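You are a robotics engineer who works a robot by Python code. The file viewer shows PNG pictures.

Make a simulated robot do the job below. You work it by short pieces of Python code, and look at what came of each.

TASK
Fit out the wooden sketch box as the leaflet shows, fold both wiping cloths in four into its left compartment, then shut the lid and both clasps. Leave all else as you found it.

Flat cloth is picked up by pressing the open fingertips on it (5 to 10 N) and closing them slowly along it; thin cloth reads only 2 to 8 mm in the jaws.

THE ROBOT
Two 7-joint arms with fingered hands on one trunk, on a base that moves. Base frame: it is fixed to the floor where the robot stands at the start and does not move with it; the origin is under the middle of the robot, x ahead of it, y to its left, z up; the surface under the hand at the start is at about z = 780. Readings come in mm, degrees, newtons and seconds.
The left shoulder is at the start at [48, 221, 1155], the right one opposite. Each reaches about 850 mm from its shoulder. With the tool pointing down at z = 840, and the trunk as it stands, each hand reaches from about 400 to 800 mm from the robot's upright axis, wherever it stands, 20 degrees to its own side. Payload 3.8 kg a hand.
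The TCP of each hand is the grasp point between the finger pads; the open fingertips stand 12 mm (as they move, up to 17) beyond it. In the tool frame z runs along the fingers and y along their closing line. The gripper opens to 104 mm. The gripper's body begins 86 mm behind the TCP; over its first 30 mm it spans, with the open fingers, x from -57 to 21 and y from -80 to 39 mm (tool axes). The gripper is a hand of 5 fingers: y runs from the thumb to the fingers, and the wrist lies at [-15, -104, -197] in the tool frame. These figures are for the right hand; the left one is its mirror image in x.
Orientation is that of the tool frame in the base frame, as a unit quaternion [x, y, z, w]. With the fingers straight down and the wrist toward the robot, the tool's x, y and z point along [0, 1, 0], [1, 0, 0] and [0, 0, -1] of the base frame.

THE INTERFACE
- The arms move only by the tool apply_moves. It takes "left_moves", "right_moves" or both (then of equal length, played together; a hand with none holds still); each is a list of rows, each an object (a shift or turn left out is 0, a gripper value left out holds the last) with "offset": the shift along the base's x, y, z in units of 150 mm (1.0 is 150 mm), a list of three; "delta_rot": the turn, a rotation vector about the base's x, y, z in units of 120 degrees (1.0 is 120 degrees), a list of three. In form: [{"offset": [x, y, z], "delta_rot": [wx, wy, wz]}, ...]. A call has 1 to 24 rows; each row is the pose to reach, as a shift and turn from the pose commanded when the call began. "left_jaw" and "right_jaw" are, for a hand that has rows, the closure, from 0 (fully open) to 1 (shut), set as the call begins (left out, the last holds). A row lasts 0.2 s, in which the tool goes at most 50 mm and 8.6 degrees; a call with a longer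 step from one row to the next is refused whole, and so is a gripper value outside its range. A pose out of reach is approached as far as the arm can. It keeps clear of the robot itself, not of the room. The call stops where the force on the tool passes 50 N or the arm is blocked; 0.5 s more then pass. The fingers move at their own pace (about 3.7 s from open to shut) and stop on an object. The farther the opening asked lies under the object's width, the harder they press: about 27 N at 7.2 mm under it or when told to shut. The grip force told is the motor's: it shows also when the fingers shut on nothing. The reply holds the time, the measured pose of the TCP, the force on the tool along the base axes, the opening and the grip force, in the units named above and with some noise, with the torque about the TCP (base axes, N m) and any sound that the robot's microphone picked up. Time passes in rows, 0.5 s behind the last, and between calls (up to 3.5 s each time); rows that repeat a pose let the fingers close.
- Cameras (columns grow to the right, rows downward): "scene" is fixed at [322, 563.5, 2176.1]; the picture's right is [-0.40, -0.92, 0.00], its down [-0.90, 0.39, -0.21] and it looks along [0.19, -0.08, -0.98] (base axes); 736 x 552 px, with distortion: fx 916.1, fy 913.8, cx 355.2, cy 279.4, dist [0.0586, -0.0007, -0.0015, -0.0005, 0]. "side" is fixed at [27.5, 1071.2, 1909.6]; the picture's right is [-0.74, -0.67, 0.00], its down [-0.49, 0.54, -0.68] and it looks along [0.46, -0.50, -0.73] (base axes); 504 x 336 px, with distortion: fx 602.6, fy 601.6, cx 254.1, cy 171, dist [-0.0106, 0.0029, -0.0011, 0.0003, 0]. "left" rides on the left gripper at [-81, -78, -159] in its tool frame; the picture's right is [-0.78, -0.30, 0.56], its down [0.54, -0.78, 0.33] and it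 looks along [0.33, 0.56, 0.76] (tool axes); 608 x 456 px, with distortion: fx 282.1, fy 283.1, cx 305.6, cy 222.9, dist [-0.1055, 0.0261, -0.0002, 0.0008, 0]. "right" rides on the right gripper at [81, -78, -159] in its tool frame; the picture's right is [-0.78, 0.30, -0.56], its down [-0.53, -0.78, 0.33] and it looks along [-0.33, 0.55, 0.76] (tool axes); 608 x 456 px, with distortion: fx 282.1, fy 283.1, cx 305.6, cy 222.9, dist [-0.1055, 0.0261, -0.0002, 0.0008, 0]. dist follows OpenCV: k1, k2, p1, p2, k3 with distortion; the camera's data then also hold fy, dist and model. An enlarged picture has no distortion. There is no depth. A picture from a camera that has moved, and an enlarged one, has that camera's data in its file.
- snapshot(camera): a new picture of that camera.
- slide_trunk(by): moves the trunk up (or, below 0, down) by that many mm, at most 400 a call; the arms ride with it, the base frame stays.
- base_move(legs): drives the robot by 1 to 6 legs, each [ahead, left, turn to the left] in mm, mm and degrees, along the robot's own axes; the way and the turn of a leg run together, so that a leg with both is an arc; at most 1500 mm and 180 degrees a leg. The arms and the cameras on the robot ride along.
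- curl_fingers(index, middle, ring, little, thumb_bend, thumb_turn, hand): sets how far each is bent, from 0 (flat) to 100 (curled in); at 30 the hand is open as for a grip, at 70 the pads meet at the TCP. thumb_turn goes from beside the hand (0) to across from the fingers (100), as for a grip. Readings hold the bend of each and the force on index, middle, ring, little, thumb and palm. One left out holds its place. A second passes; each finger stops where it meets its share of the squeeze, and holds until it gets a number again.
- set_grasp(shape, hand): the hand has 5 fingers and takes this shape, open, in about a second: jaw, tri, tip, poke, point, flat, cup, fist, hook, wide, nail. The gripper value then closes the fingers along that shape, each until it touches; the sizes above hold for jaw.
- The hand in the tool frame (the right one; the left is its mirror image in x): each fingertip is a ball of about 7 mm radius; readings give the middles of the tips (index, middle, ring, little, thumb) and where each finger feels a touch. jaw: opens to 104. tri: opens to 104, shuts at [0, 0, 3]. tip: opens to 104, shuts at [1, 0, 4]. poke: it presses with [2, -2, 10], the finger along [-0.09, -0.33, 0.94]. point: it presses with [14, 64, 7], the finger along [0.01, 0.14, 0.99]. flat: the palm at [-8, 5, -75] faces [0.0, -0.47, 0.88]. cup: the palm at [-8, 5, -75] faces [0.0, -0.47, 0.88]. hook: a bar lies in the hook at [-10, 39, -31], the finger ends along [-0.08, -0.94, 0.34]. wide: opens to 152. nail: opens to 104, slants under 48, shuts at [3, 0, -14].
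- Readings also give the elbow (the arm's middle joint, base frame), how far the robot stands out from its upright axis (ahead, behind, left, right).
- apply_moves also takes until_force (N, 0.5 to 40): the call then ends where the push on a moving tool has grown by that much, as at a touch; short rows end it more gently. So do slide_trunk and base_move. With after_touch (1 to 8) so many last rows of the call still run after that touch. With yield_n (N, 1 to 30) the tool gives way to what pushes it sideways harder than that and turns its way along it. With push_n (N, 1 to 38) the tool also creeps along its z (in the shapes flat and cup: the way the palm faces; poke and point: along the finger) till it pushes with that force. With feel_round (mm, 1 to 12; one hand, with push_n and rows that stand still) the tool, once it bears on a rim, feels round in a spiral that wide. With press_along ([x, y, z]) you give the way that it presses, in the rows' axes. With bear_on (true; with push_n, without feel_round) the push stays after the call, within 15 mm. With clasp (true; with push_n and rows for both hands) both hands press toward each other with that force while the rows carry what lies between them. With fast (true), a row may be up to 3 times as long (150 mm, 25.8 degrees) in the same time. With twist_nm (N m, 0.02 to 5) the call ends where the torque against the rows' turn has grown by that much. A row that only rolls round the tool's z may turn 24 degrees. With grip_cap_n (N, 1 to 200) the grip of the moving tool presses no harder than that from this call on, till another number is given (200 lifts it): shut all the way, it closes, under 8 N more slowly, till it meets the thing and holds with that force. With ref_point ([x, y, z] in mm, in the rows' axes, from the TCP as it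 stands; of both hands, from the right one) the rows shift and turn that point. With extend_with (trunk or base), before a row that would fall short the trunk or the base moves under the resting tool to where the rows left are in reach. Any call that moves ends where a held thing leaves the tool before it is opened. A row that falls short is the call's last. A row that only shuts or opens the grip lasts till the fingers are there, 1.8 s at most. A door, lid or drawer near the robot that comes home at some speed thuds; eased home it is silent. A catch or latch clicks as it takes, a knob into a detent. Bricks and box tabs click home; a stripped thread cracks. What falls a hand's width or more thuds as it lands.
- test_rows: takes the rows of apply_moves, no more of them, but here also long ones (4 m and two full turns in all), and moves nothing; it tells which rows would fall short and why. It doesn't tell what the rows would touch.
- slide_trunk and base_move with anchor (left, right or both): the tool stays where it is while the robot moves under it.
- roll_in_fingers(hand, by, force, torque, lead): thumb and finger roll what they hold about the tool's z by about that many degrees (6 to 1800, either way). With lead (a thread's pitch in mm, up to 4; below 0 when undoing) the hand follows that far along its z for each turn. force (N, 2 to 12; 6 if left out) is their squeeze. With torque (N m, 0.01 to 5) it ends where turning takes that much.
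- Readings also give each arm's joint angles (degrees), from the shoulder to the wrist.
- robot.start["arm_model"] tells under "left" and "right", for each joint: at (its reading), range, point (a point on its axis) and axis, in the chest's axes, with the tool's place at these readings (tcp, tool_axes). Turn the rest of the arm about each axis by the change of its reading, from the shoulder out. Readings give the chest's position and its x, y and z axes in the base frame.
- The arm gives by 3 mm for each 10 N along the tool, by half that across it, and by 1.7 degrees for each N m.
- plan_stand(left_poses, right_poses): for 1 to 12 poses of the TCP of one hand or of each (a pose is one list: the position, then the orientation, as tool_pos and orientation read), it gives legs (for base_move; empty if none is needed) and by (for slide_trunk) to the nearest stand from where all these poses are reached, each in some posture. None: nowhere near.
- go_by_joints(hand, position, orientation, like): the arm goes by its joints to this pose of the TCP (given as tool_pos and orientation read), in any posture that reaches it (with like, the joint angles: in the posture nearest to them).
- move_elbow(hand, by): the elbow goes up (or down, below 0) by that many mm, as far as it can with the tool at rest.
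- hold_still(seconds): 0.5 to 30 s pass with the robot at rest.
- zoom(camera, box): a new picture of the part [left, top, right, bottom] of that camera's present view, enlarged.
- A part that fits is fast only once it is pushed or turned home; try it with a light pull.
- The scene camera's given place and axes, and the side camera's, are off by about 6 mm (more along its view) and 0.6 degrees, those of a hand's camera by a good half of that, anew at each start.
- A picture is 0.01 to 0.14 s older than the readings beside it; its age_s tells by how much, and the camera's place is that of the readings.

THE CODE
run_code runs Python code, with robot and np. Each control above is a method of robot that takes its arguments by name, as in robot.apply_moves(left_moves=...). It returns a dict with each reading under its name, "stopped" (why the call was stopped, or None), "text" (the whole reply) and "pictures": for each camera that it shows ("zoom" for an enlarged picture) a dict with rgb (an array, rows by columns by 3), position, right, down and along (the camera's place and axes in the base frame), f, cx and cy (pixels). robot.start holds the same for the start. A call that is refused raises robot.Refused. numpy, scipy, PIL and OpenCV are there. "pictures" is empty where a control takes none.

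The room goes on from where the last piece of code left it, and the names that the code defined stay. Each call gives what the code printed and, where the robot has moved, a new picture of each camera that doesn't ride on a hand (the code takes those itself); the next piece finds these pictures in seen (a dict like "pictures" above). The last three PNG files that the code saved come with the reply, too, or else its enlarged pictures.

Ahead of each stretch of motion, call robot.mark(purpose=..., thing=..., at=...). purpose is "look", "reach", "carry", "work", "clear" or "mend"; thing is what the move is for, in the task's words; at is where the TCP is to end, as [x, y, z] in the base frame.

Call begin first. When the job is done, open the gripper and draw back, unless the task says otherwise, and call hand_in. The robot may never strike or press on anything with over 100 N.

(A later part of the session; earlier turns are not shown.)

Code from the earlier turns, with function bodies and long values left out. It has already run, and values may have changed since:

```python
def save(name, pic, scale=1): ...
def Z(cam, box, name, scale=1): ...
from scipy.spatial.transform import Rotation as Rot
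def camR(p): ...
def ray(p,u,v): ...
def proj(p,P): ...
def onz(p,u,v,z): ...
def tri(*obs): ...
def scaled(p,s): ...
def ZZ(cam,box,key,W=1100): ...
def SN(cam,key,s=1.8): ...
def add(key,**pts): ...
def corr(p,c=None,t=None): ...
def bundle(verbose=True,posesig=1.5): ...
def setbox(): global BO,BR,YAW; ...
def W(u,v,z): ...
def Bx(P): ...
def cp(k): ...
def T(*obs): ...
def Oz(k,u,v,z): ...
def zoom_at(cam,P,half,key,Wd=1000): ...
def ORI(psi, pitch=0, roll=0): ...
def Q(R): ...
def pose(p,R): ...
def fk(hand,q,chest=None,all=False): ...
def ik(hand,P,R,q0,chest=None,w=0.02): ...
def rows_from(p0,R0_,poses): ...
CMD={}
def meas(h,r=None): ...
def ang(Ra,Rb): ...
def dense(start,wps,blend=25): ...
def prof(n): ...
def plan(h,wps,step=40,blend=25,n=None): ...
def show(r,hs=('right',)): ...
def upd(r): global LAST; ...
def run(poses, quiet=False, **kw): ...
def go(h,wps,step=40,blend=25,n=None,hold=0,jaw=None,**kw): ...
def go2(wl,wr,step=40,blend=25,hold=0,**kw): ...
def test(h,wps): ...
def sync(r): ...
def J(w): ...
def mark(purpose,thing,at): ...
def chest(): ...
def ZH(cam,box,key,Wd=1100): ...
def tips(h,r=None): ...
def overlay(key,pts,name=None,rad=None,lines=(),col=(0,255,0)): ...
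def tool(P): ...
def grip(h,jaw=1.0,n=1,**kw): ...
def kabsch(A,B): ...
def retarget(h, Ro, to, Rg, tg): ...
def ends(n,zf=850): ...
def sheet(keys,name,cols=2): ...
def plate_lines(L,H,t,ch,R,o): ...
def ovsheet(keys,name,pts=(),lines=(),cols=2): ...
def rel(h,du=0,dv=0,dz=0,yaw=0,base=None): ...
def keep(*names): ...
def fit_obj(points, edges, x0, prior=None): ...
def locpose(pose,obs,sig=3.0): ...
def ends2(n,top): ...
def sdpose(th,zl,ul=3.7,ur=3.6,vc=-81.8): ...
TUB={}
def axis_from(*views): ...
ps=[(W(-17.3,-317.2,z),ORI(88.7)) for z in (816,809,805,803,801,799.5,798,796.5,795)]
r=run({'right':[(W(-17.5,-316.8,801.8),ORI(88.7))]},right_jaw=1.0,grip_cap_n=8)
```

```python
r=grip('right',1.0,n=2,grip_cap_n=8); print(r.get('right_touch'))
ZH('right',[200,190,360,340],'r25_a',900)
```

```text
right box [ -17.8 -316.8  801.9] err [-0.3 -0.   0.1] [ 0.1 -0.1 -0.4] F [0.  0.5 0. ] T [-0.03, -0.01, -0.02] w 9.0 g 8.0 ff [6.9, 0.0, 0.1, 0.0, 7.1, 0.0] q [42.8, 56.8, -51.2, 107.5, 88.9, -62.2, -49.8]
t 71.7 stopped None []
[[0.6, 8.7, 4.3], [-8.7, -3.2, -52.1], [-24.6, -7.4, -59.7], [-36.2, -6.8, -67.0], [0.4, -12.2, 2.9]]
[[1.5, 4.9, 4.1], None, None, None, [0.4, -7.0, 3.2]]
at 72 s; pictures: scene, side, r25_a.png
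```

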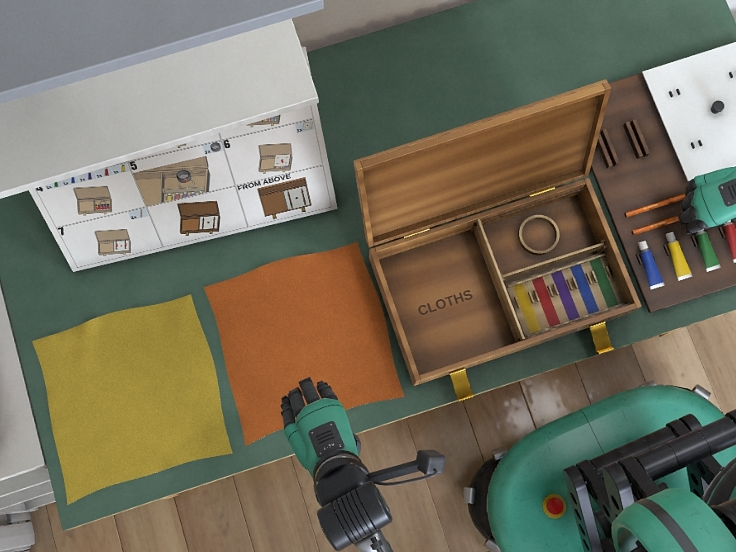

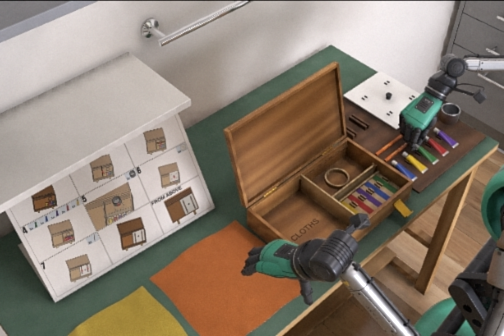

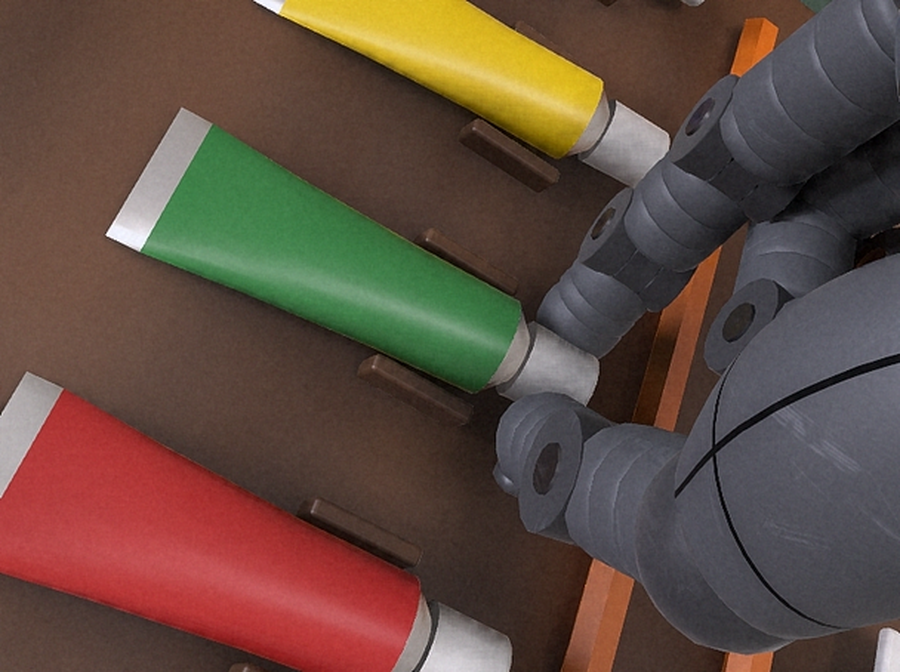

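```python
mark('carry','green tube',W(-22,-145,822))
wp=[(W(-17.5,-316.8,835),ORI(88.7)),(W(-18,-290,880),ORI(89,0,-4)),(W(-20,-160,880),ORI(89.5,0,-24)),(W(-20,-143,868),ORI(89.5,0,-26)),(W(-20,-143,850),ORI(89.5,0,-26))]
r=go('right',wp,step=30,blend=14,hold=1); print(r['right_fingertips'],r.get('right_touch'))
def tubepics(n,v,z=830):
    ZH('right',[200,190,360,340],f'r{n}_a',1000)
    zoom_at('scene',W(-50,v,z),45,f'sc_h{n}',1000)
    zoom_at('side',W(-50,v,z),28,f'sd_h{n}',1000)
tubepics(26,-145,840)
```

```text
right box [ -20.4 -142.9  850.1] err [-0.4  0.2  0.1] [-0.  -0.1 -0.2] F [-0.1  0.  -0.1] T [-0.01, -0.03, 0.0] w 8.2 g 7.9 ff [6.9, 0.0, 0.0, 0.0, 7.0, 0.0] q [68.9, 16.7, -70.8, 91.8, 65.6, -89.4, -16.6]
t 74.4 stopped None []
[[0.6, 8.7, 4.3], [-8.1, -2.2, -57.3], [-24.8, -4.4, -66.2], [-36.7, -4.9, -71.1], [0.4, -12.2, 2.9]] [[1.3, 4.8, 5.3], None, None, None, [-0.7, -7.3, 4.5]]
at 74 s; pictures: scene, side, r26_a.png, sc_h26.png, sd_h26.png
```

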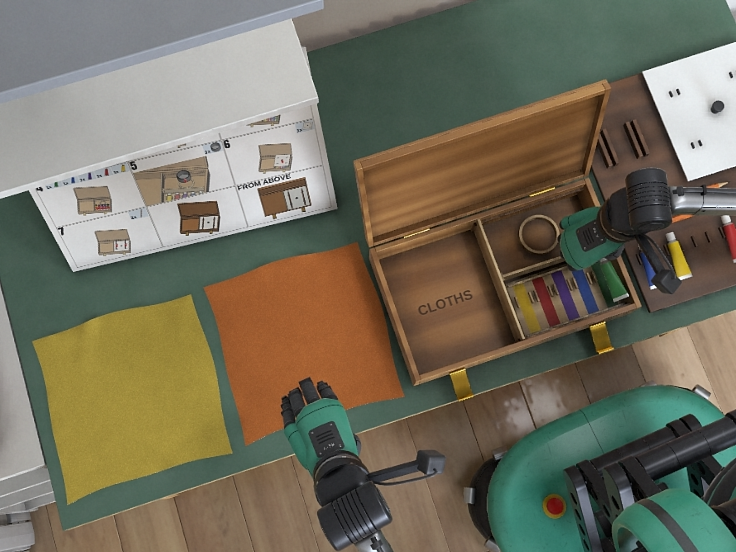

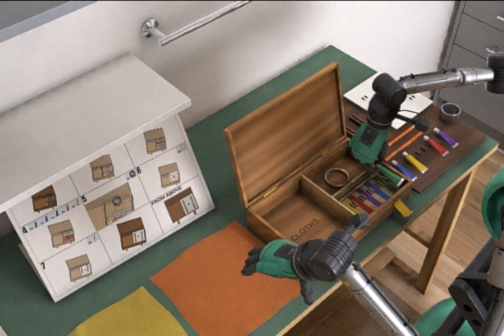

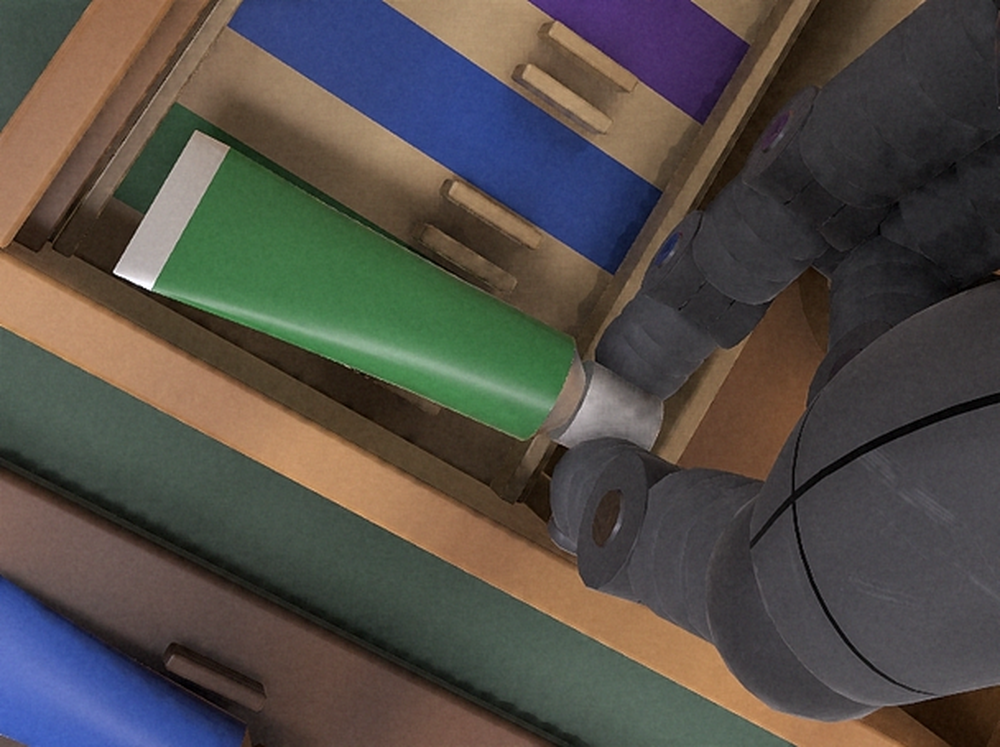

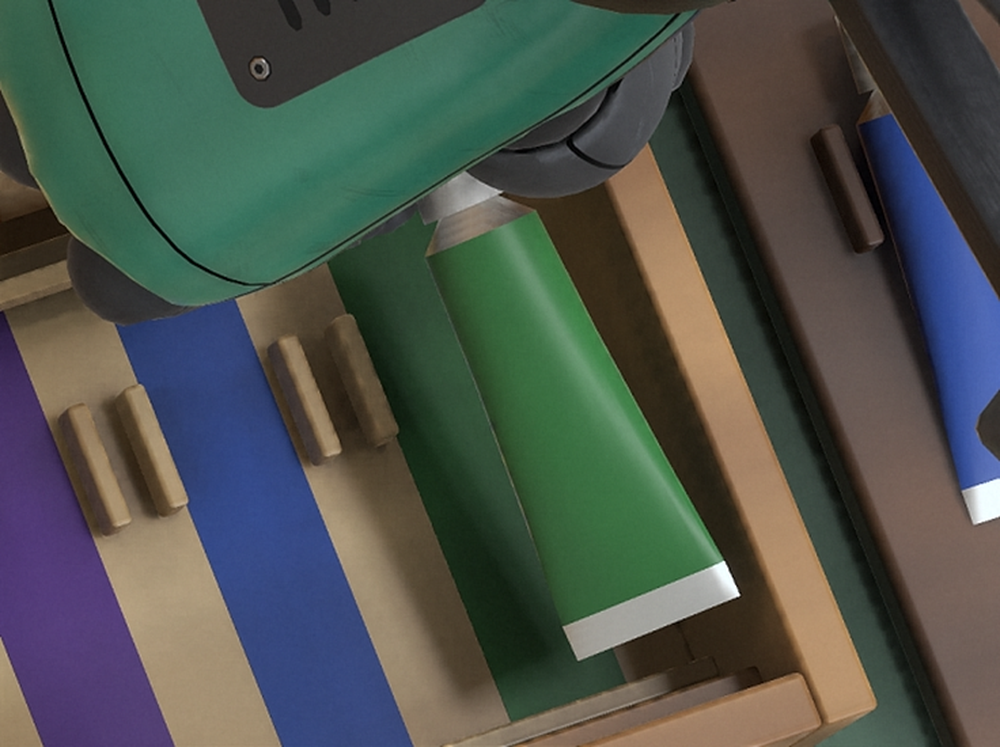

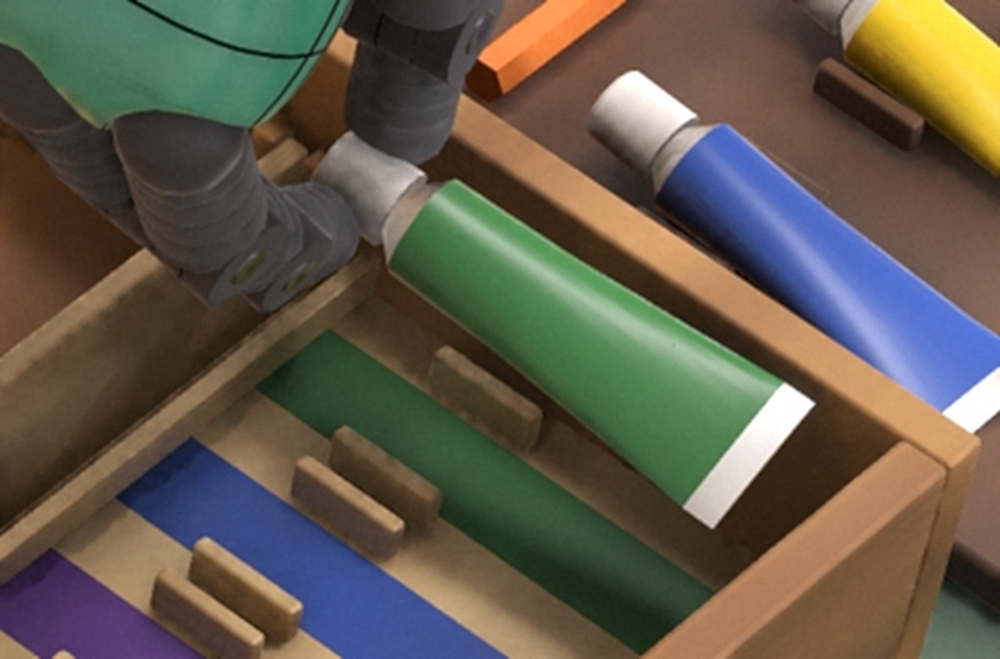

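```python
ZR=806.5
def rack(u,v,z=ZR): return W(u,v,z)
locpose('r26',[('r26_a',(661,193),W(-14.3,-108.3,ZR)),('r26_a',(613,275),W(-14.4,-124.9,ZR)),('r26_a',(750,45),W(-14,-77.2,ZR)),('r26_a',(703,124),W(-14.3,-94,ZR)),('r26_a',(228,27),W(-90.8,-124.6,ZR)),('r26_a',(178,101),W(-90.8,-138.5,ZR))])
c1=T(('sc_h26',578,661),('sd_h26',713,529),('r26_a',196,130));c2=T(('sc_h26',741,596),('sd_h26',816,403),('r26_a',113,272))
print(c1,c2)
print('shoulder',T(('sc_h26',482,233),('sd_h26',423,223),('r26_a',550,388)))
print('capend',T(('sd_h26',333,156),('r26_a',652,428)))
print('thumb IP face',T(('sd_h26',470,42),('r26_a',606,515)),'idx DIP',T(('sd_h26',297,277),('r26_a',671,247)),'idx PIP',T(('sd_h26',250,267),('r26_a',775,131)))
print('wall',Oz('sc_h26',607,187,843.8),Oz('sc_h26',800,672,843.8))
print('tips',[Bx(p) for p in tips('right')[[0,4]]])
```

```text
r26 offset(box) [-0.6 -1.6  0.1] res [0.1 0.1 0.2 0.2 0.2 0.1]
(array([ -88.4, -141.4,  834.4]), [0.2, 0.1, 0.1]) (array([ -88.2, -162. ,  844.6]), [0.3, 0.1, 0.2])
shoulder (array([ -30.9, -146.9,  847.8]), [0.2, 0.1, 0.1])
capend (array([ -16.2, -144.3,  852. ]), [0.0, 0.0])
thumb IP face (array([ -26.9, -156.2,  874.3]), [0.2, 0.2]) idx DIP (array([ -27.9, -121.6,  852.8]), [0.1, 0.1]) idx PIP (array([ -30.9, -103.9,  870. ]), [0.2, 0.2])
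wall [ -29.8 -166.8  843.8] [-100.1 -165.9  843.8]
tips [array([ -20.9, -136.9,  842.4]), array([ -20.9, -155.1,  852.8])]
at 74 s; pictures: none, as the robot has not moved
```

```python
def tube_frame(crimp,sh):
    d=np.array(sh)-np.array(crimp); d/=np.linalg.norm(d); return d
def tube_goal(crimp,sh,vg,zcap,pitch=6.0,ucr=-89.5,yaw=-0.5):
    # returns commanded pose putting the tube (crimp centre, shoulder centre measured) on its cradle
    crimp=np.array(crimp,float); d=tube_frame(crimp,sh); capc=crimp+68.2*d
    dg=Rot.from_euler('z',yaw,degrees=True).as_matrix()@np.array([np.cos(np.radians(pitch)),0,np.sin(np.radians(pitch))])
    D,_=Rot.align_vectors([dg],[d]); D=D.as_matrix()
    cg=np.array([ucr+68.2*dg[0],vg,zcap])
    print('yaw %.1f pitch %.1f'%(np.degrees(np.arctan2(d[1],d[0])),np.degrees(np.arcsin(d[2]))),'cap centre',capc,'->',cg)
    return retarget('right',np.eye(3),capc,D,cg)
g=tube_goal((c1[0]+c2[0])/2,(-30.9,-146.9,847.8),-146.3,821.5,pitch=6.5)
up=lambda g,z:(g[0]+np.array([0,0,z]),g[1])
print(Bx(g[0]))
r=go('right',[up(g,20),up(g,0)],step=8,blend=5,until_force=1.5); print(r['right_fingertips'],r.get('right_touch'),r['right_bend'])
tubepics(27,-145,815)
```

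```text
yaw 4.7 pitch 8.2 cap centre [ -21.1 -146.1  849.2] -> [ -21.7 -146.3  821.5]
[ -20.4 -143.3  822.3]
right box [ -21.7 -143.7  822.9] err [0. 0. 0.] [0. 0. 0.] F [-2.5 -0.3  0.3] T [-0.02, 0.01, 0.01] w 7.0 g 7.9 ff [10.4, 0.0, 0.1, 0.0, 7.6, 0.0] q [66.1, 16.8, -71.1, 89.7, 63.9, -86.8, -13.4]
t 77.4 stopped stopped in row 9 (right hand): the force on the tool changed by as much as was asked; the commanded pose now lies on the row's line, as far along as the tool got []
[[0.6, 8.7, 4.3], [-8.1, -2.2, -57.3], [-24.8, -4.4, -66.2], [-36.7, -4.9, -71.1], [1.1, -11.1, 3.1]] [[0.5, 6.9, 4.1], None, None, None, [1.4, -7.7, 3.7]] [67.0, 100.0, 100.0, 100.0, 66.0, 100.0]
at 77 s; pictures: scene, side, r27_a.png, sc_h27.png, sd_h27.png
```

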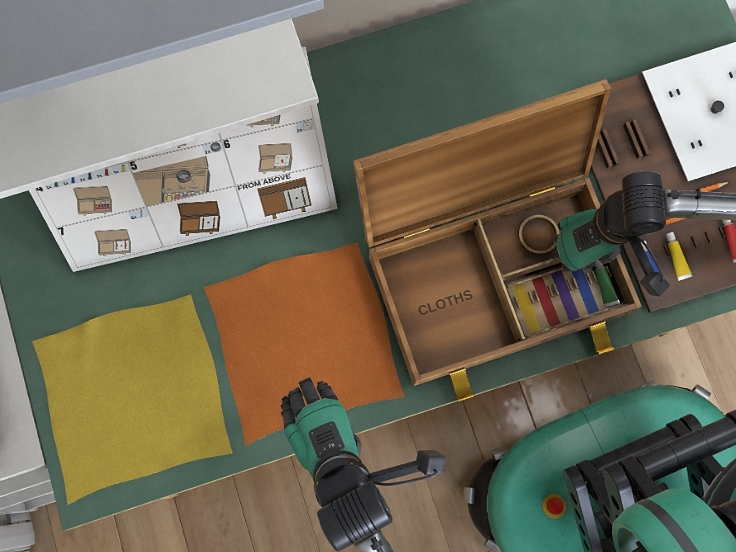

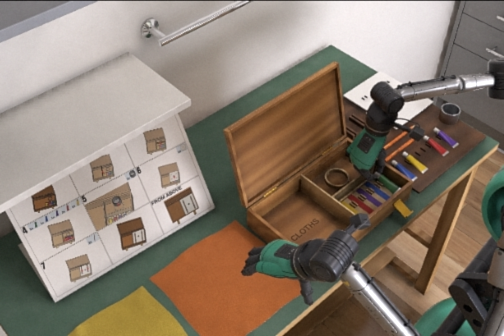

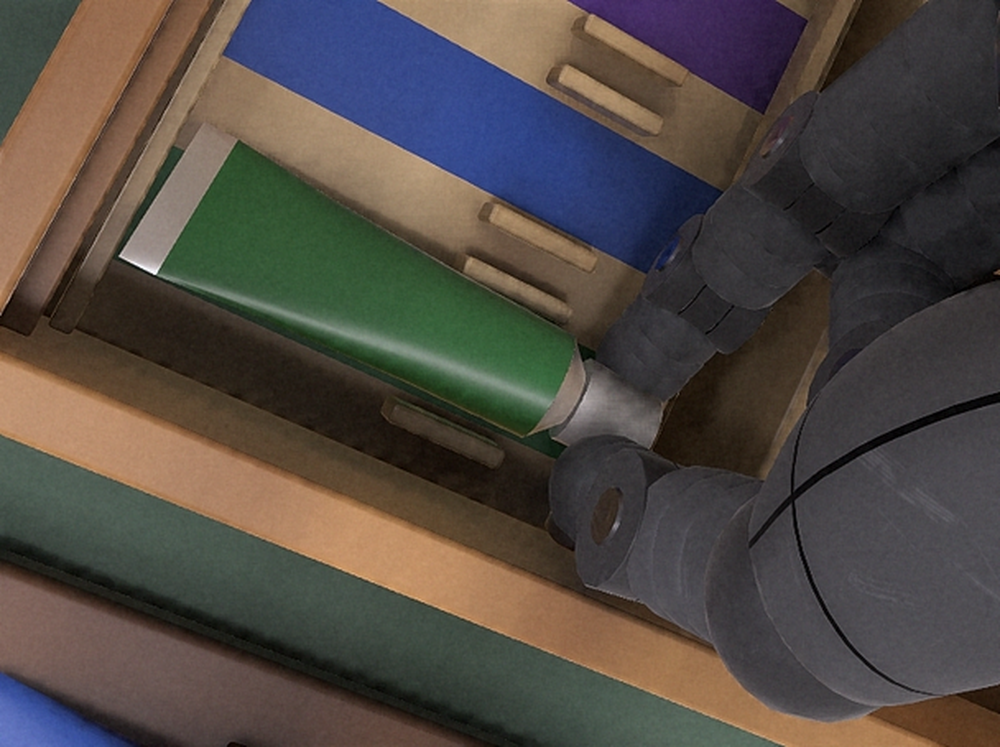

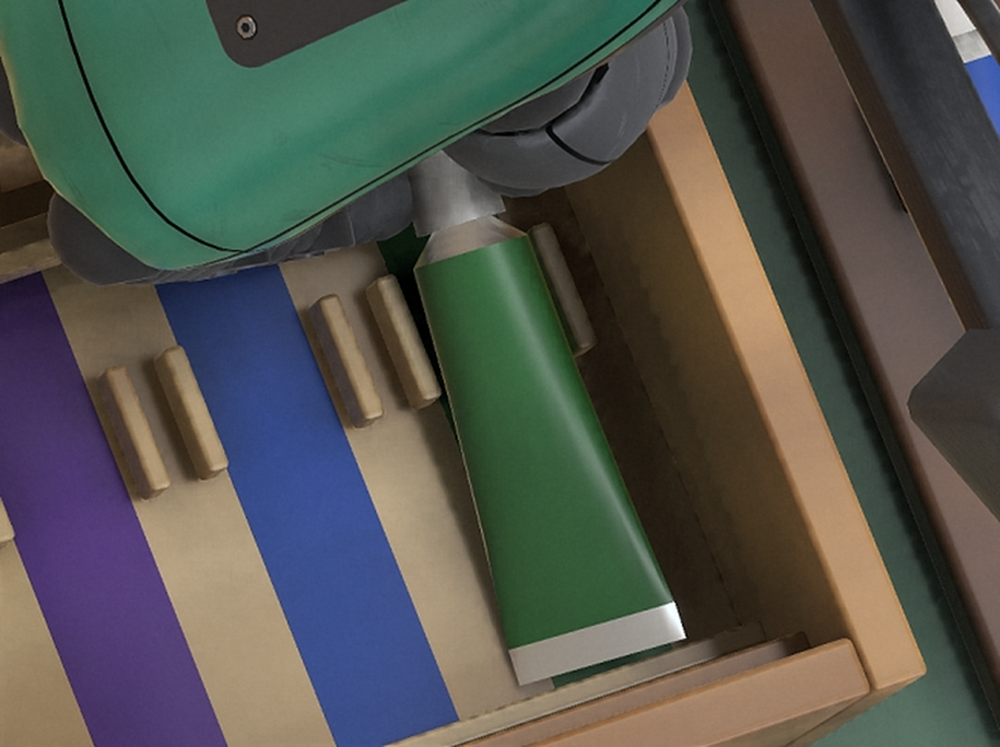

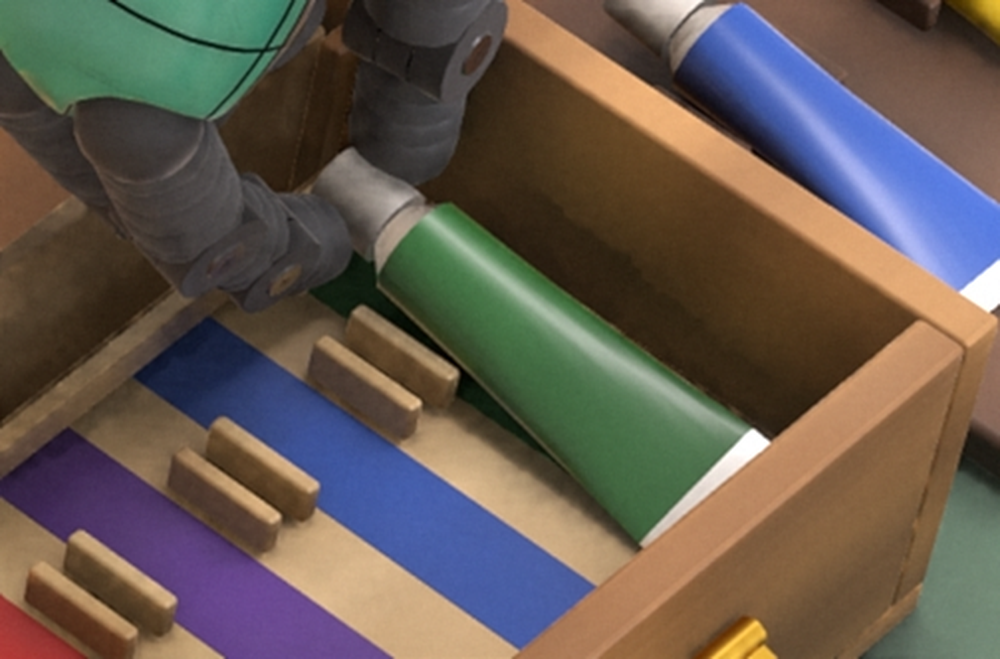

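```python
mark('clear','green tube',W(-21,-140,880))
r=robot.curl_fingers(index=61,hand='right'); upd(r); show(r); print(r['right_fingertips'],r['right_bend'])
tubepics(28,-145,815)
```

```text
right box [ -21.8 -143.8  822.9] err [-0.1 -0.1  0. ] [0. 0. 0.] F [-3.2 -0.8  0.5] T [-0.02, 0.0, 0.01] w 9.4 g 1.8 ff [3.9, 0.1, 0.0, 0.0, 0.9, 0.0] q [66.1, 16.8, -71.1, 89.7, 63.9, -86.8, -13.4]
t 78.3 stopped None []
[[1.3, 11.0, 3.5], [-8.1, -2.2, -57.3], [-24.8, -4.4, -66.2], [-36.2, -4.6, -71.5], [-0.1, -13.7, 3.0]] [67.0, 100.0, 100.0, 100.0, 66.0, 100.0]
at 78 s; pictures: scene, side, r28_a.png, sc_h28.png, sd_h28.png
```

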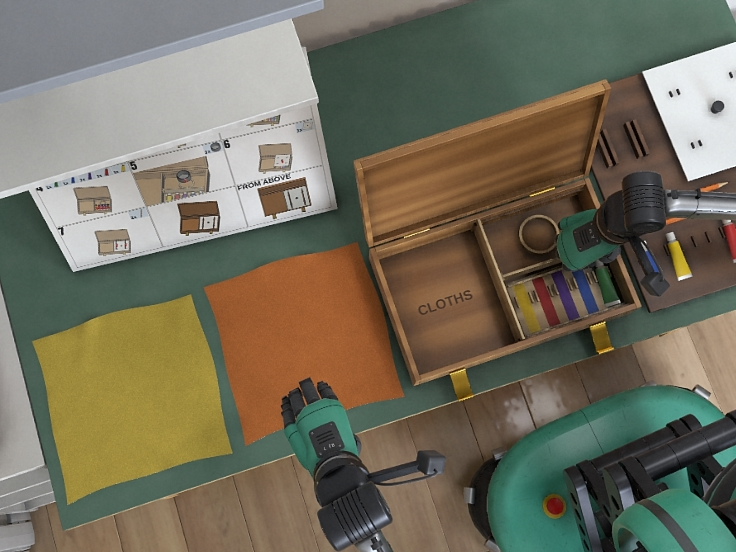

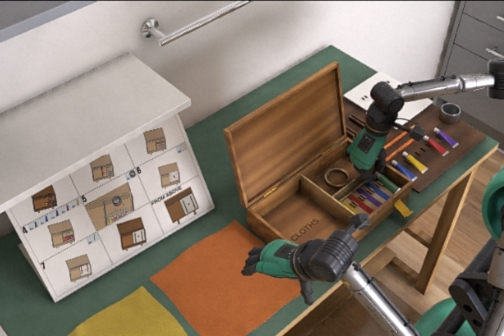

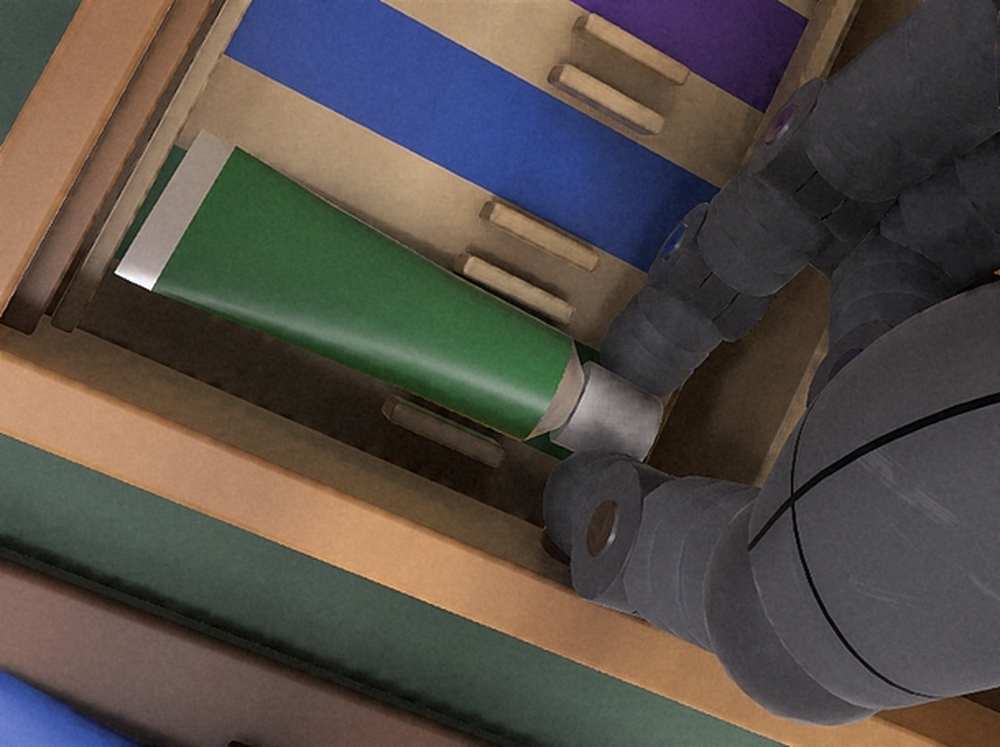

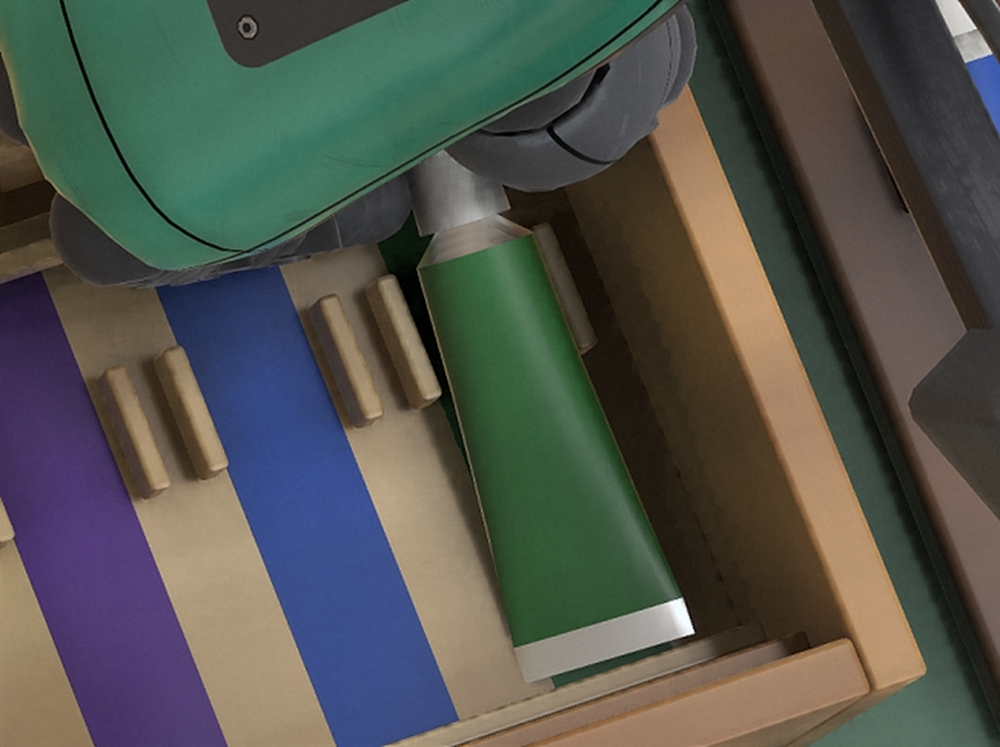

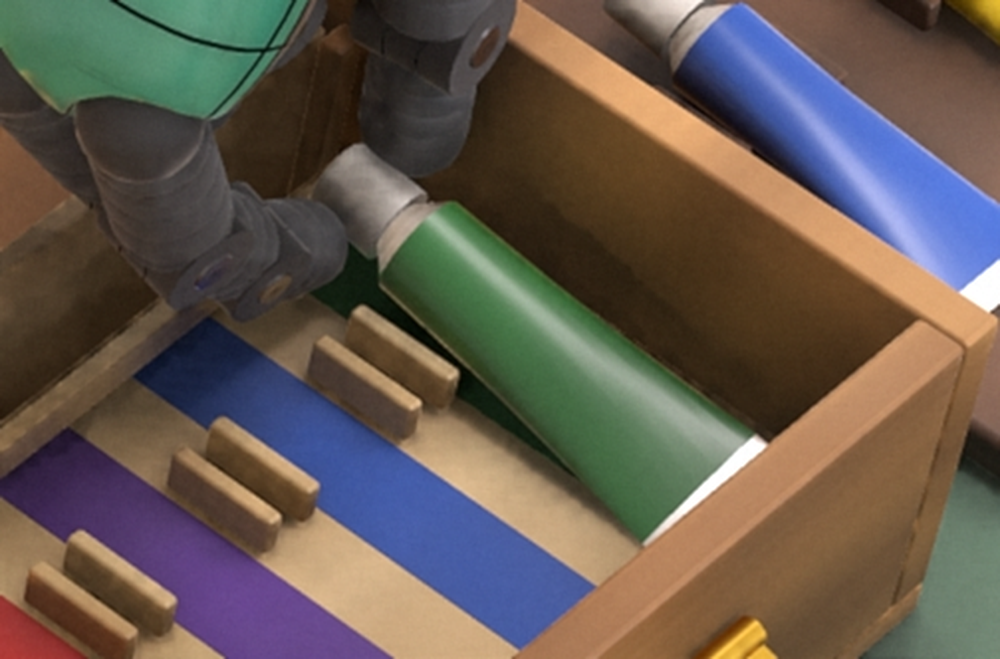

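```python
b=CMD['right']
r=run({'right':[rel('right',-1.3,1.3,0,base=b),rel('right',-1.3,1.6,0.5,base=b),rel('right',-1.3,1.6,0.5,base=b)]},right_jaw=J(17)); print(r['right_fingertips'],r['right_bend'])
tubepics(29,-145,815)
```

```text
right box [ -21.9 -142.1  823.8] err [ 1.1 -0.1  0.4] [-0.  -0.  -0.1] F [-0.6  0.2  0.3] T [-0.01, 0.0, 0.0] w 17.2 g 0.1 ff [0.8, 0.1, 0.0, 0.0, 0.3, 0.0] q [66.1, 16.6, -71.1, 89.7, 63.8, -86.9, -13.2]
t 79.4 stopped None []
[[1.8, 12.0, 3.3], [-8.1, -2.2, -57.3], [-24.8, -4.4, -66.2], [-36.2, -4.6, -71.5], [-0.3, -16.2, 2.1]] [66.0, 100.0, 100.0, 100.0, 64.0, 100.0]
at 79 s; pictures: scene, side, r29_a.png, sc_h29.png, sd_h29.png
```

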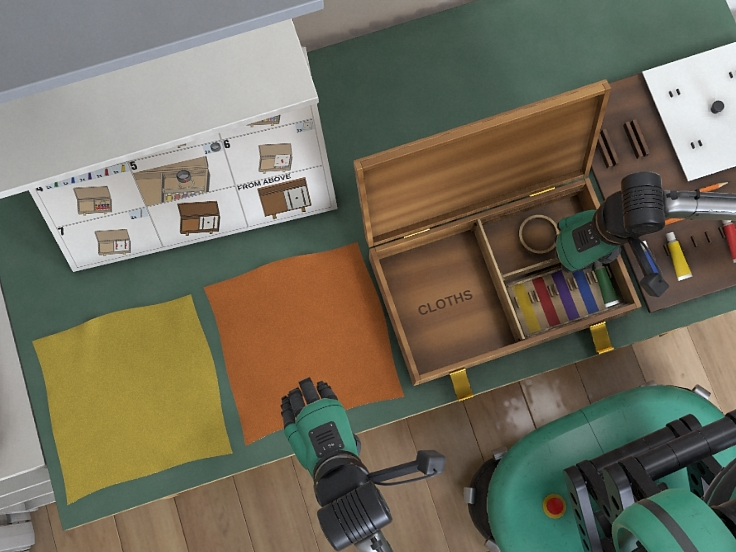

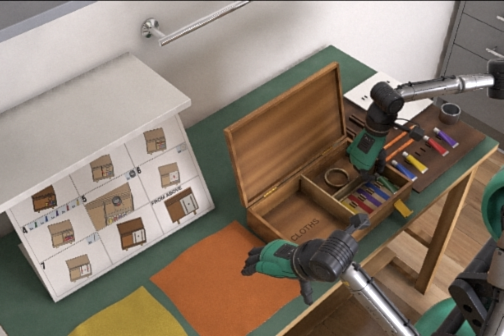

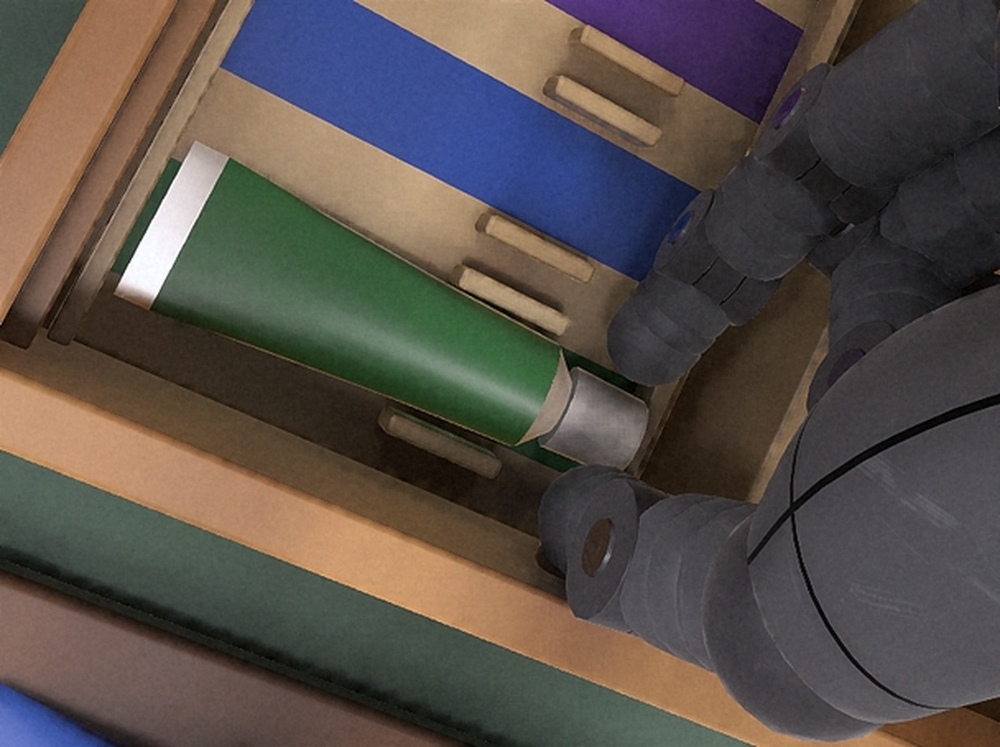

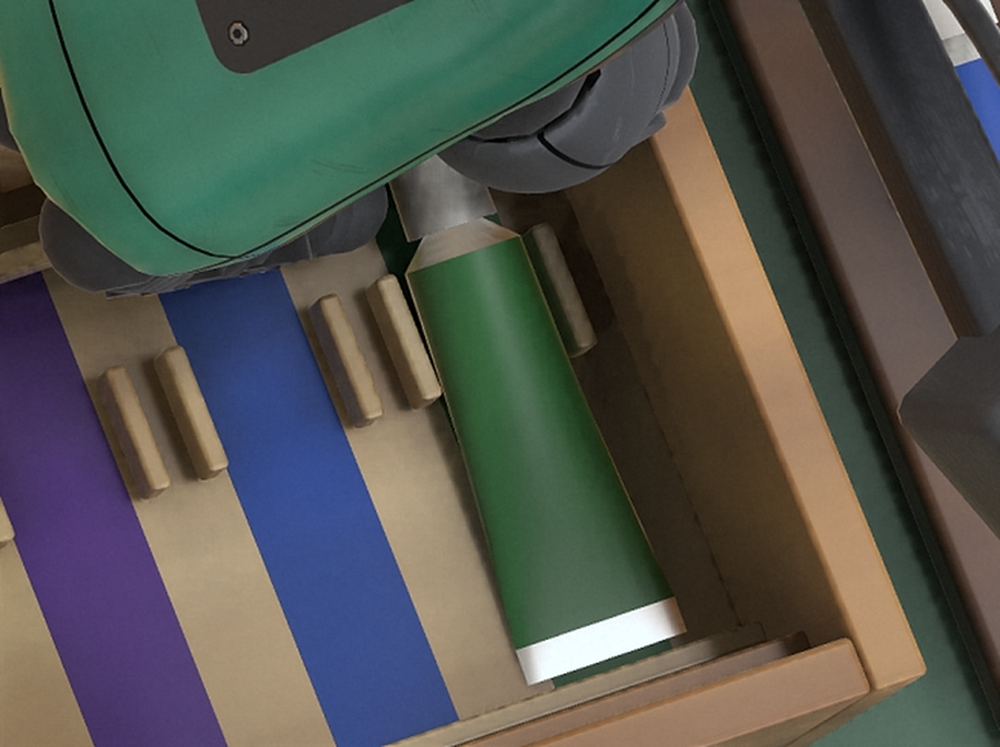

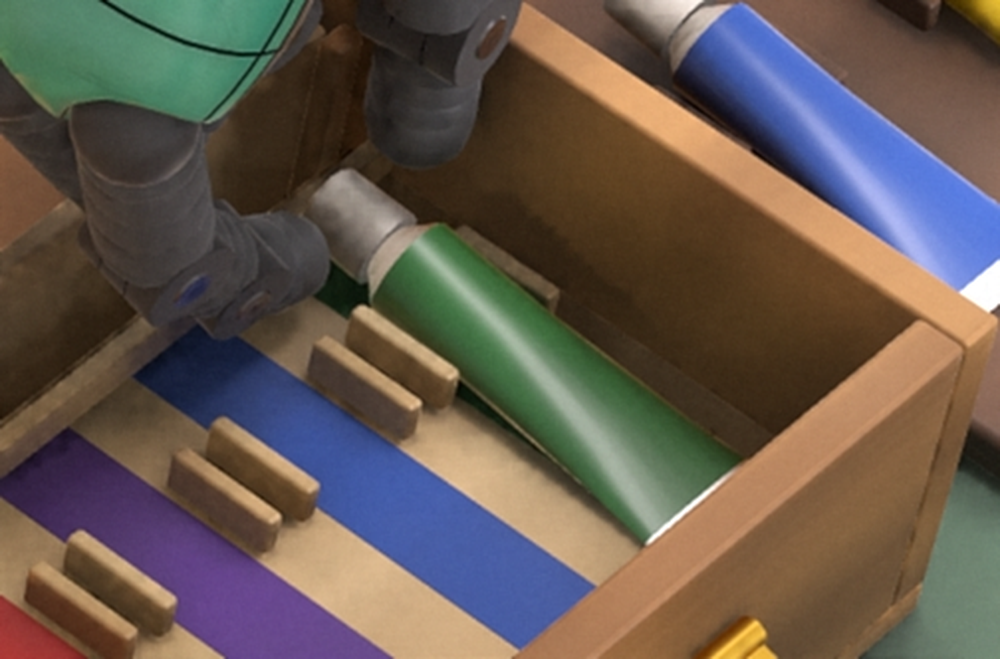

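```python
def pick_tube(c,pre):
    tb=TUB[c]; u=tb['cap'][0]-7.5; v=tb['cap'][1]+2.0; R=ORI(88.6)
    mark('reach',c+' tube',W(u,v,802))
    r=go('right',pre+[(W(u,v+12,862),R),(W(u,v,835),R),(W(u,v,802),R)],step=34,blend=14,jaw=J(21))
    if r['stopped']: return r
    r=grip('right',1.0,n=2,grip_cap_n=8); print(r.get('right_touch')); return r
def carry_tube(c,v,roll):
    p=Bx(CMD['right'][0]); mark('carry',c+' tube',W(-23,v,820))
    wp=[(W(p[0],p[1],836),CMD['right'][1]),(W(-20,min(p[1]+30,-200),876),ORI(88,0,0)),(W(-22,min(v-10,-150),876),ORI(88,0,roll*0.7)),(W(-23,v,868),ORI(88,0,roll)),(W(-23,v,848),ORI(88,0,roll))]
    r=go('right',wp,step=34,blend=14,hold=1); print(r['right_fingertips'],r.get('right_touch')); return r
r=go('right',[rel('right',-0.5,1,14),rel('right',-1,3,32)],step=14,blend=5)
r=pick_tube('yellow',[(W(-22,-150,880),ORI(87,0,-18))])
if not r['stopped'] and 5<r['right_width']<13:
    r=carry_tube('yellow',-24,20); tubepics(30,-24,840)
```

```text
right box [ -23.3 -138.9  855.6] err [0.7 0.1 0.2] [-0.  -0.1 -0.1] F [-0.2  0.  -0.2] T [0.0, -0.04, -0.01] w 17.2 g 0.1 ff [0.1, 0.1, 0.0, 0.0, 0.0, 0.1] q [68.4, 16.1, -69.2, 91.4, 65.6, -90.4, -11.6]
t 80.7 stopped None []
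right box [ -17.6 -271.5  801.6] err [ 0.8  0.  -0.4] [0.3 0.1 0. ] F [-0.3  0.1  0. ] T [-0.02, -0.03, -0.01] w 21.1 g 0.0 ff [0.0, 0.1, 0.0, 0.0, 0.1, 0.0] q [43.8, 49.3, -52.0, 106.5, 82.7, -63.9, -44.3]
t 83.0 stopped None []
right box [ -17.8 -271.6  801.7] err [ 0.6 -0.1 -0.3] [0.2 0.1 0. ] F [0.  0.1 0.1] T [-0.02, 0.01, 0.01] w 7.8 g 8.2 ff [7.2, 0.1, 0.0, 0.1, 7.3, 0.0] q [43.8, 49.4, -52.0, 106.6, 82.7, -63.9, -44.3]
t 84.5 stopped None []
[[1.1, 11.5, 4.1], [-8.2, -2.6, -52.7], [-25.0, -6.5, -60.9], [-36.2, -7.0, -65.9], [0.0, -10.9, 3.2]]
[[1.0, 6.0, 4.4], None, None, None, [0.4, -5.2, 3.8]]
right box [-22.2 -24.3 847.7] err [ 0.8 -0.4 -0.3] [0.2 0.1 0.2] F [ 0.1  0.  -0.1] T [0.02, 0.0, 0.0] w 7.0 g 8.0 ff [6.8, 0.0, 0.0, 0.0, 6.8, 0.0] q [49.6, 18.4, -58.8, 92.8, 74.6, -50.5, -34.4]
t 87.4 stopped None []
[[1.5, 13.0, 3.5], [-7.8, -1.4, -58.0], [-24.7, -4.2, -66.5], [-37.0, -5.0, -70.4], [0.1, -9.6, 2.2]] [[1.3, 7.1, 5.3], None, None, None, [-1.1, -4.7, 3.9]]
at 87 s; pictures: scene, side, r30_a.png, sc_h30.png, sd_h30.png
```

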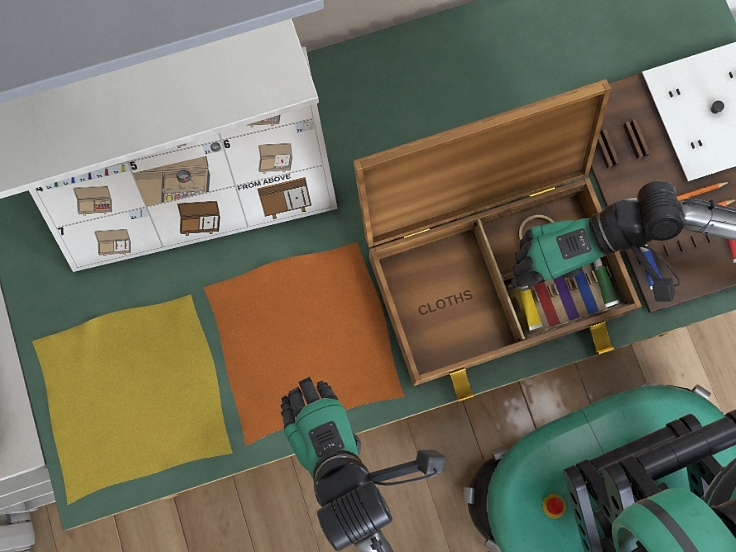

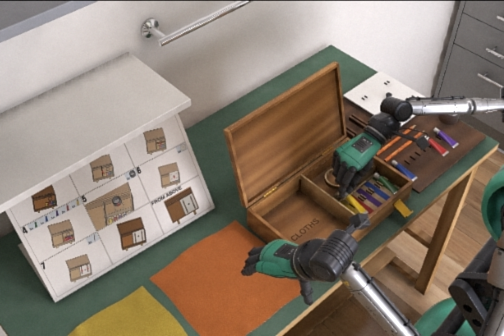

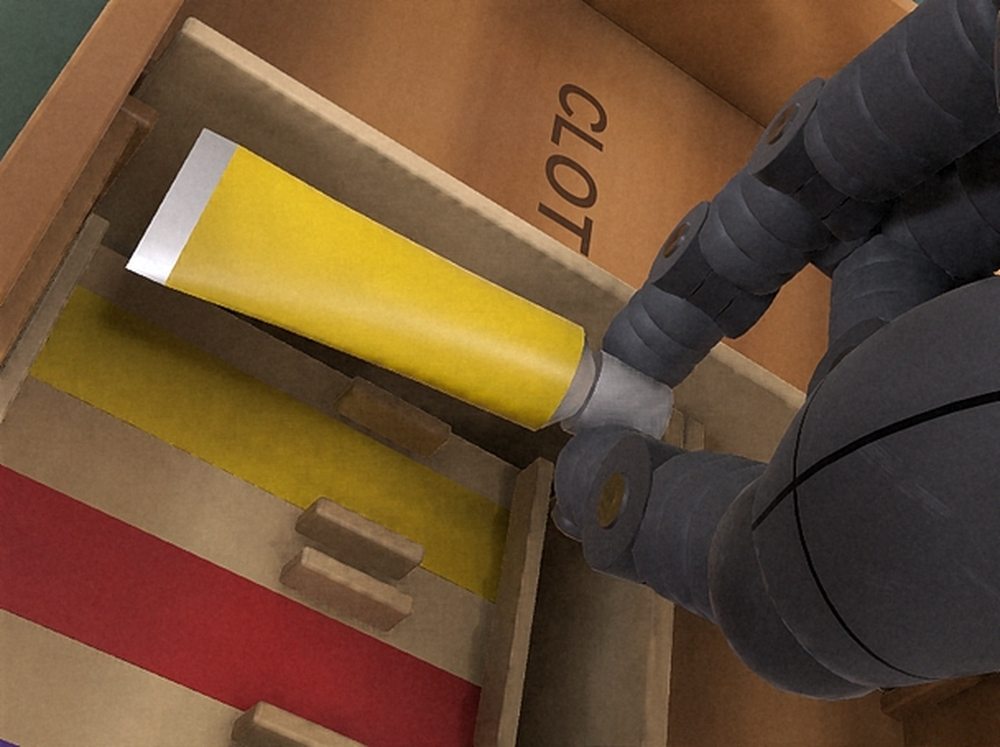

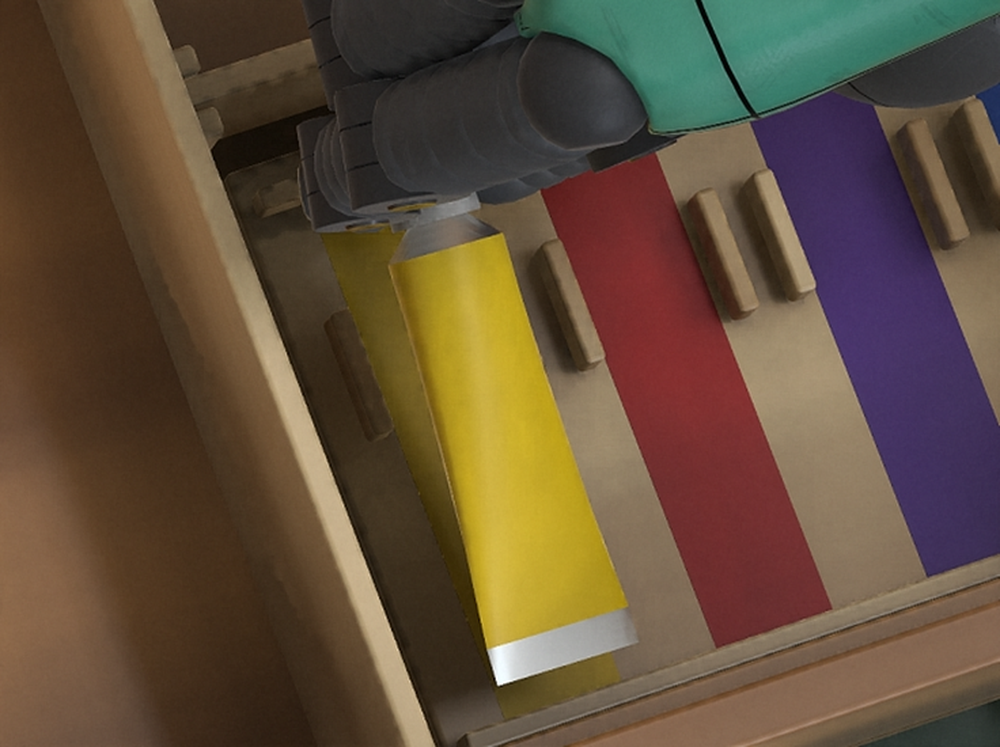

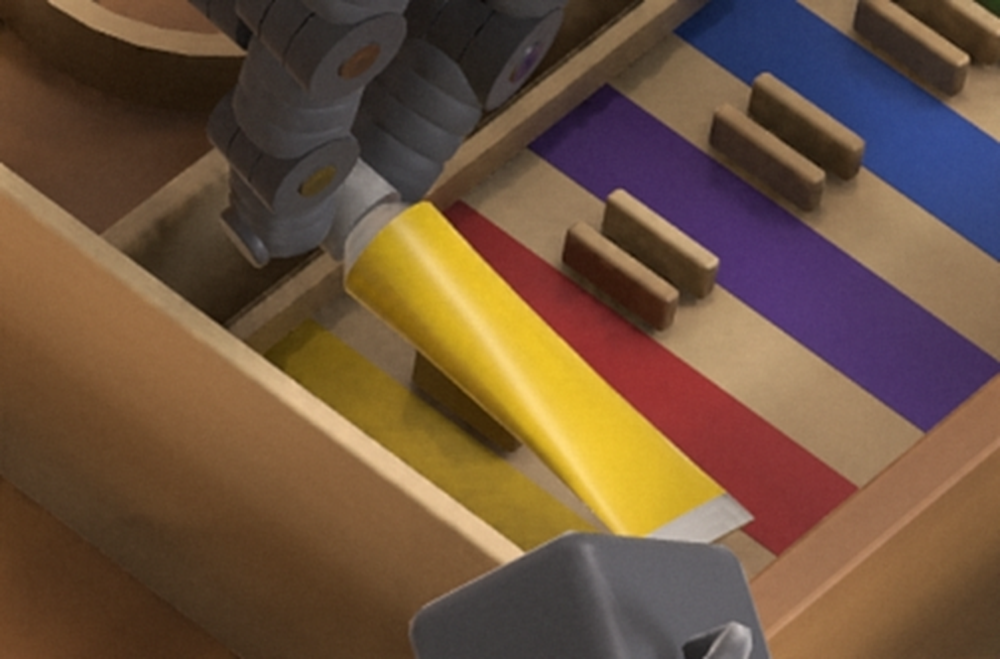

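```python
locpose('r30',[('r30_a',(79,286),W(-90.8,-14.5,ZR)),('r30_a',(31,372),W(-90.8,-31.3,ZR)),('r30_a',(506,511),W(-13.7,-15.2,ZR)),('r30_a',(495,602),W(-13.9,-32,ZR)),('r30_a',(481,688),W(-13.9,-46.3,ZR))])
c1=T(('sc_h30',498,686),('r30_a',204,127));c2=T(('sc_h30',640,642),('sd_h30',753,518),('r30_a',126,268))
sh=T(('sc_h30',447,249),('sd_h30',388,243),('r30_a',561,379)); print(c1,c2,sh)
print('DIP',T(('sd_h30',316,181),('r30_a',680,238)),'PIP',T(('sd_h30',359,60),('r30_a',782,125)),'div',Oz('sc_h30',187,77,841.5),Oz('sc_h30',430,747,841.5))
g=tube_goal((c1[0]+c2[0])/2,sh[0],-23.8,819.5,pitch=6.5,ucr=-89.6); print(Bx(g[0]))
```

```text
r30 offset(box) [-0.4 -0.9  1.6] res [0.2 0.1 0.6 0.2 0.1]
(array([-88.8,  -7.8, 839.6]), [0.5, 0.5]) (array([-88.6, -29.6, 832. ]), [0.4, 0.3, 0.6]) (array([-30.9, -21.6, 844.8]), [0.2, 0.2, 0.4])
DIP (array([-27.6,  -7.2, 866.3]), [0.5, 0.5]) PIP (array([-30.7,  -8.1, 891.5]), [0.3, 0.3]) div [  3.    2.3 841.5] [-93.3   4.2 841.5]
yaw -2.9 pitch 8.9 cap centre [-21.4 -22.1 846.3] -> [-21.8 -23.8 819.5]
[-23.3 -25.8 821.3]
at 87 s; pictures: none, as the robot has not moved
```

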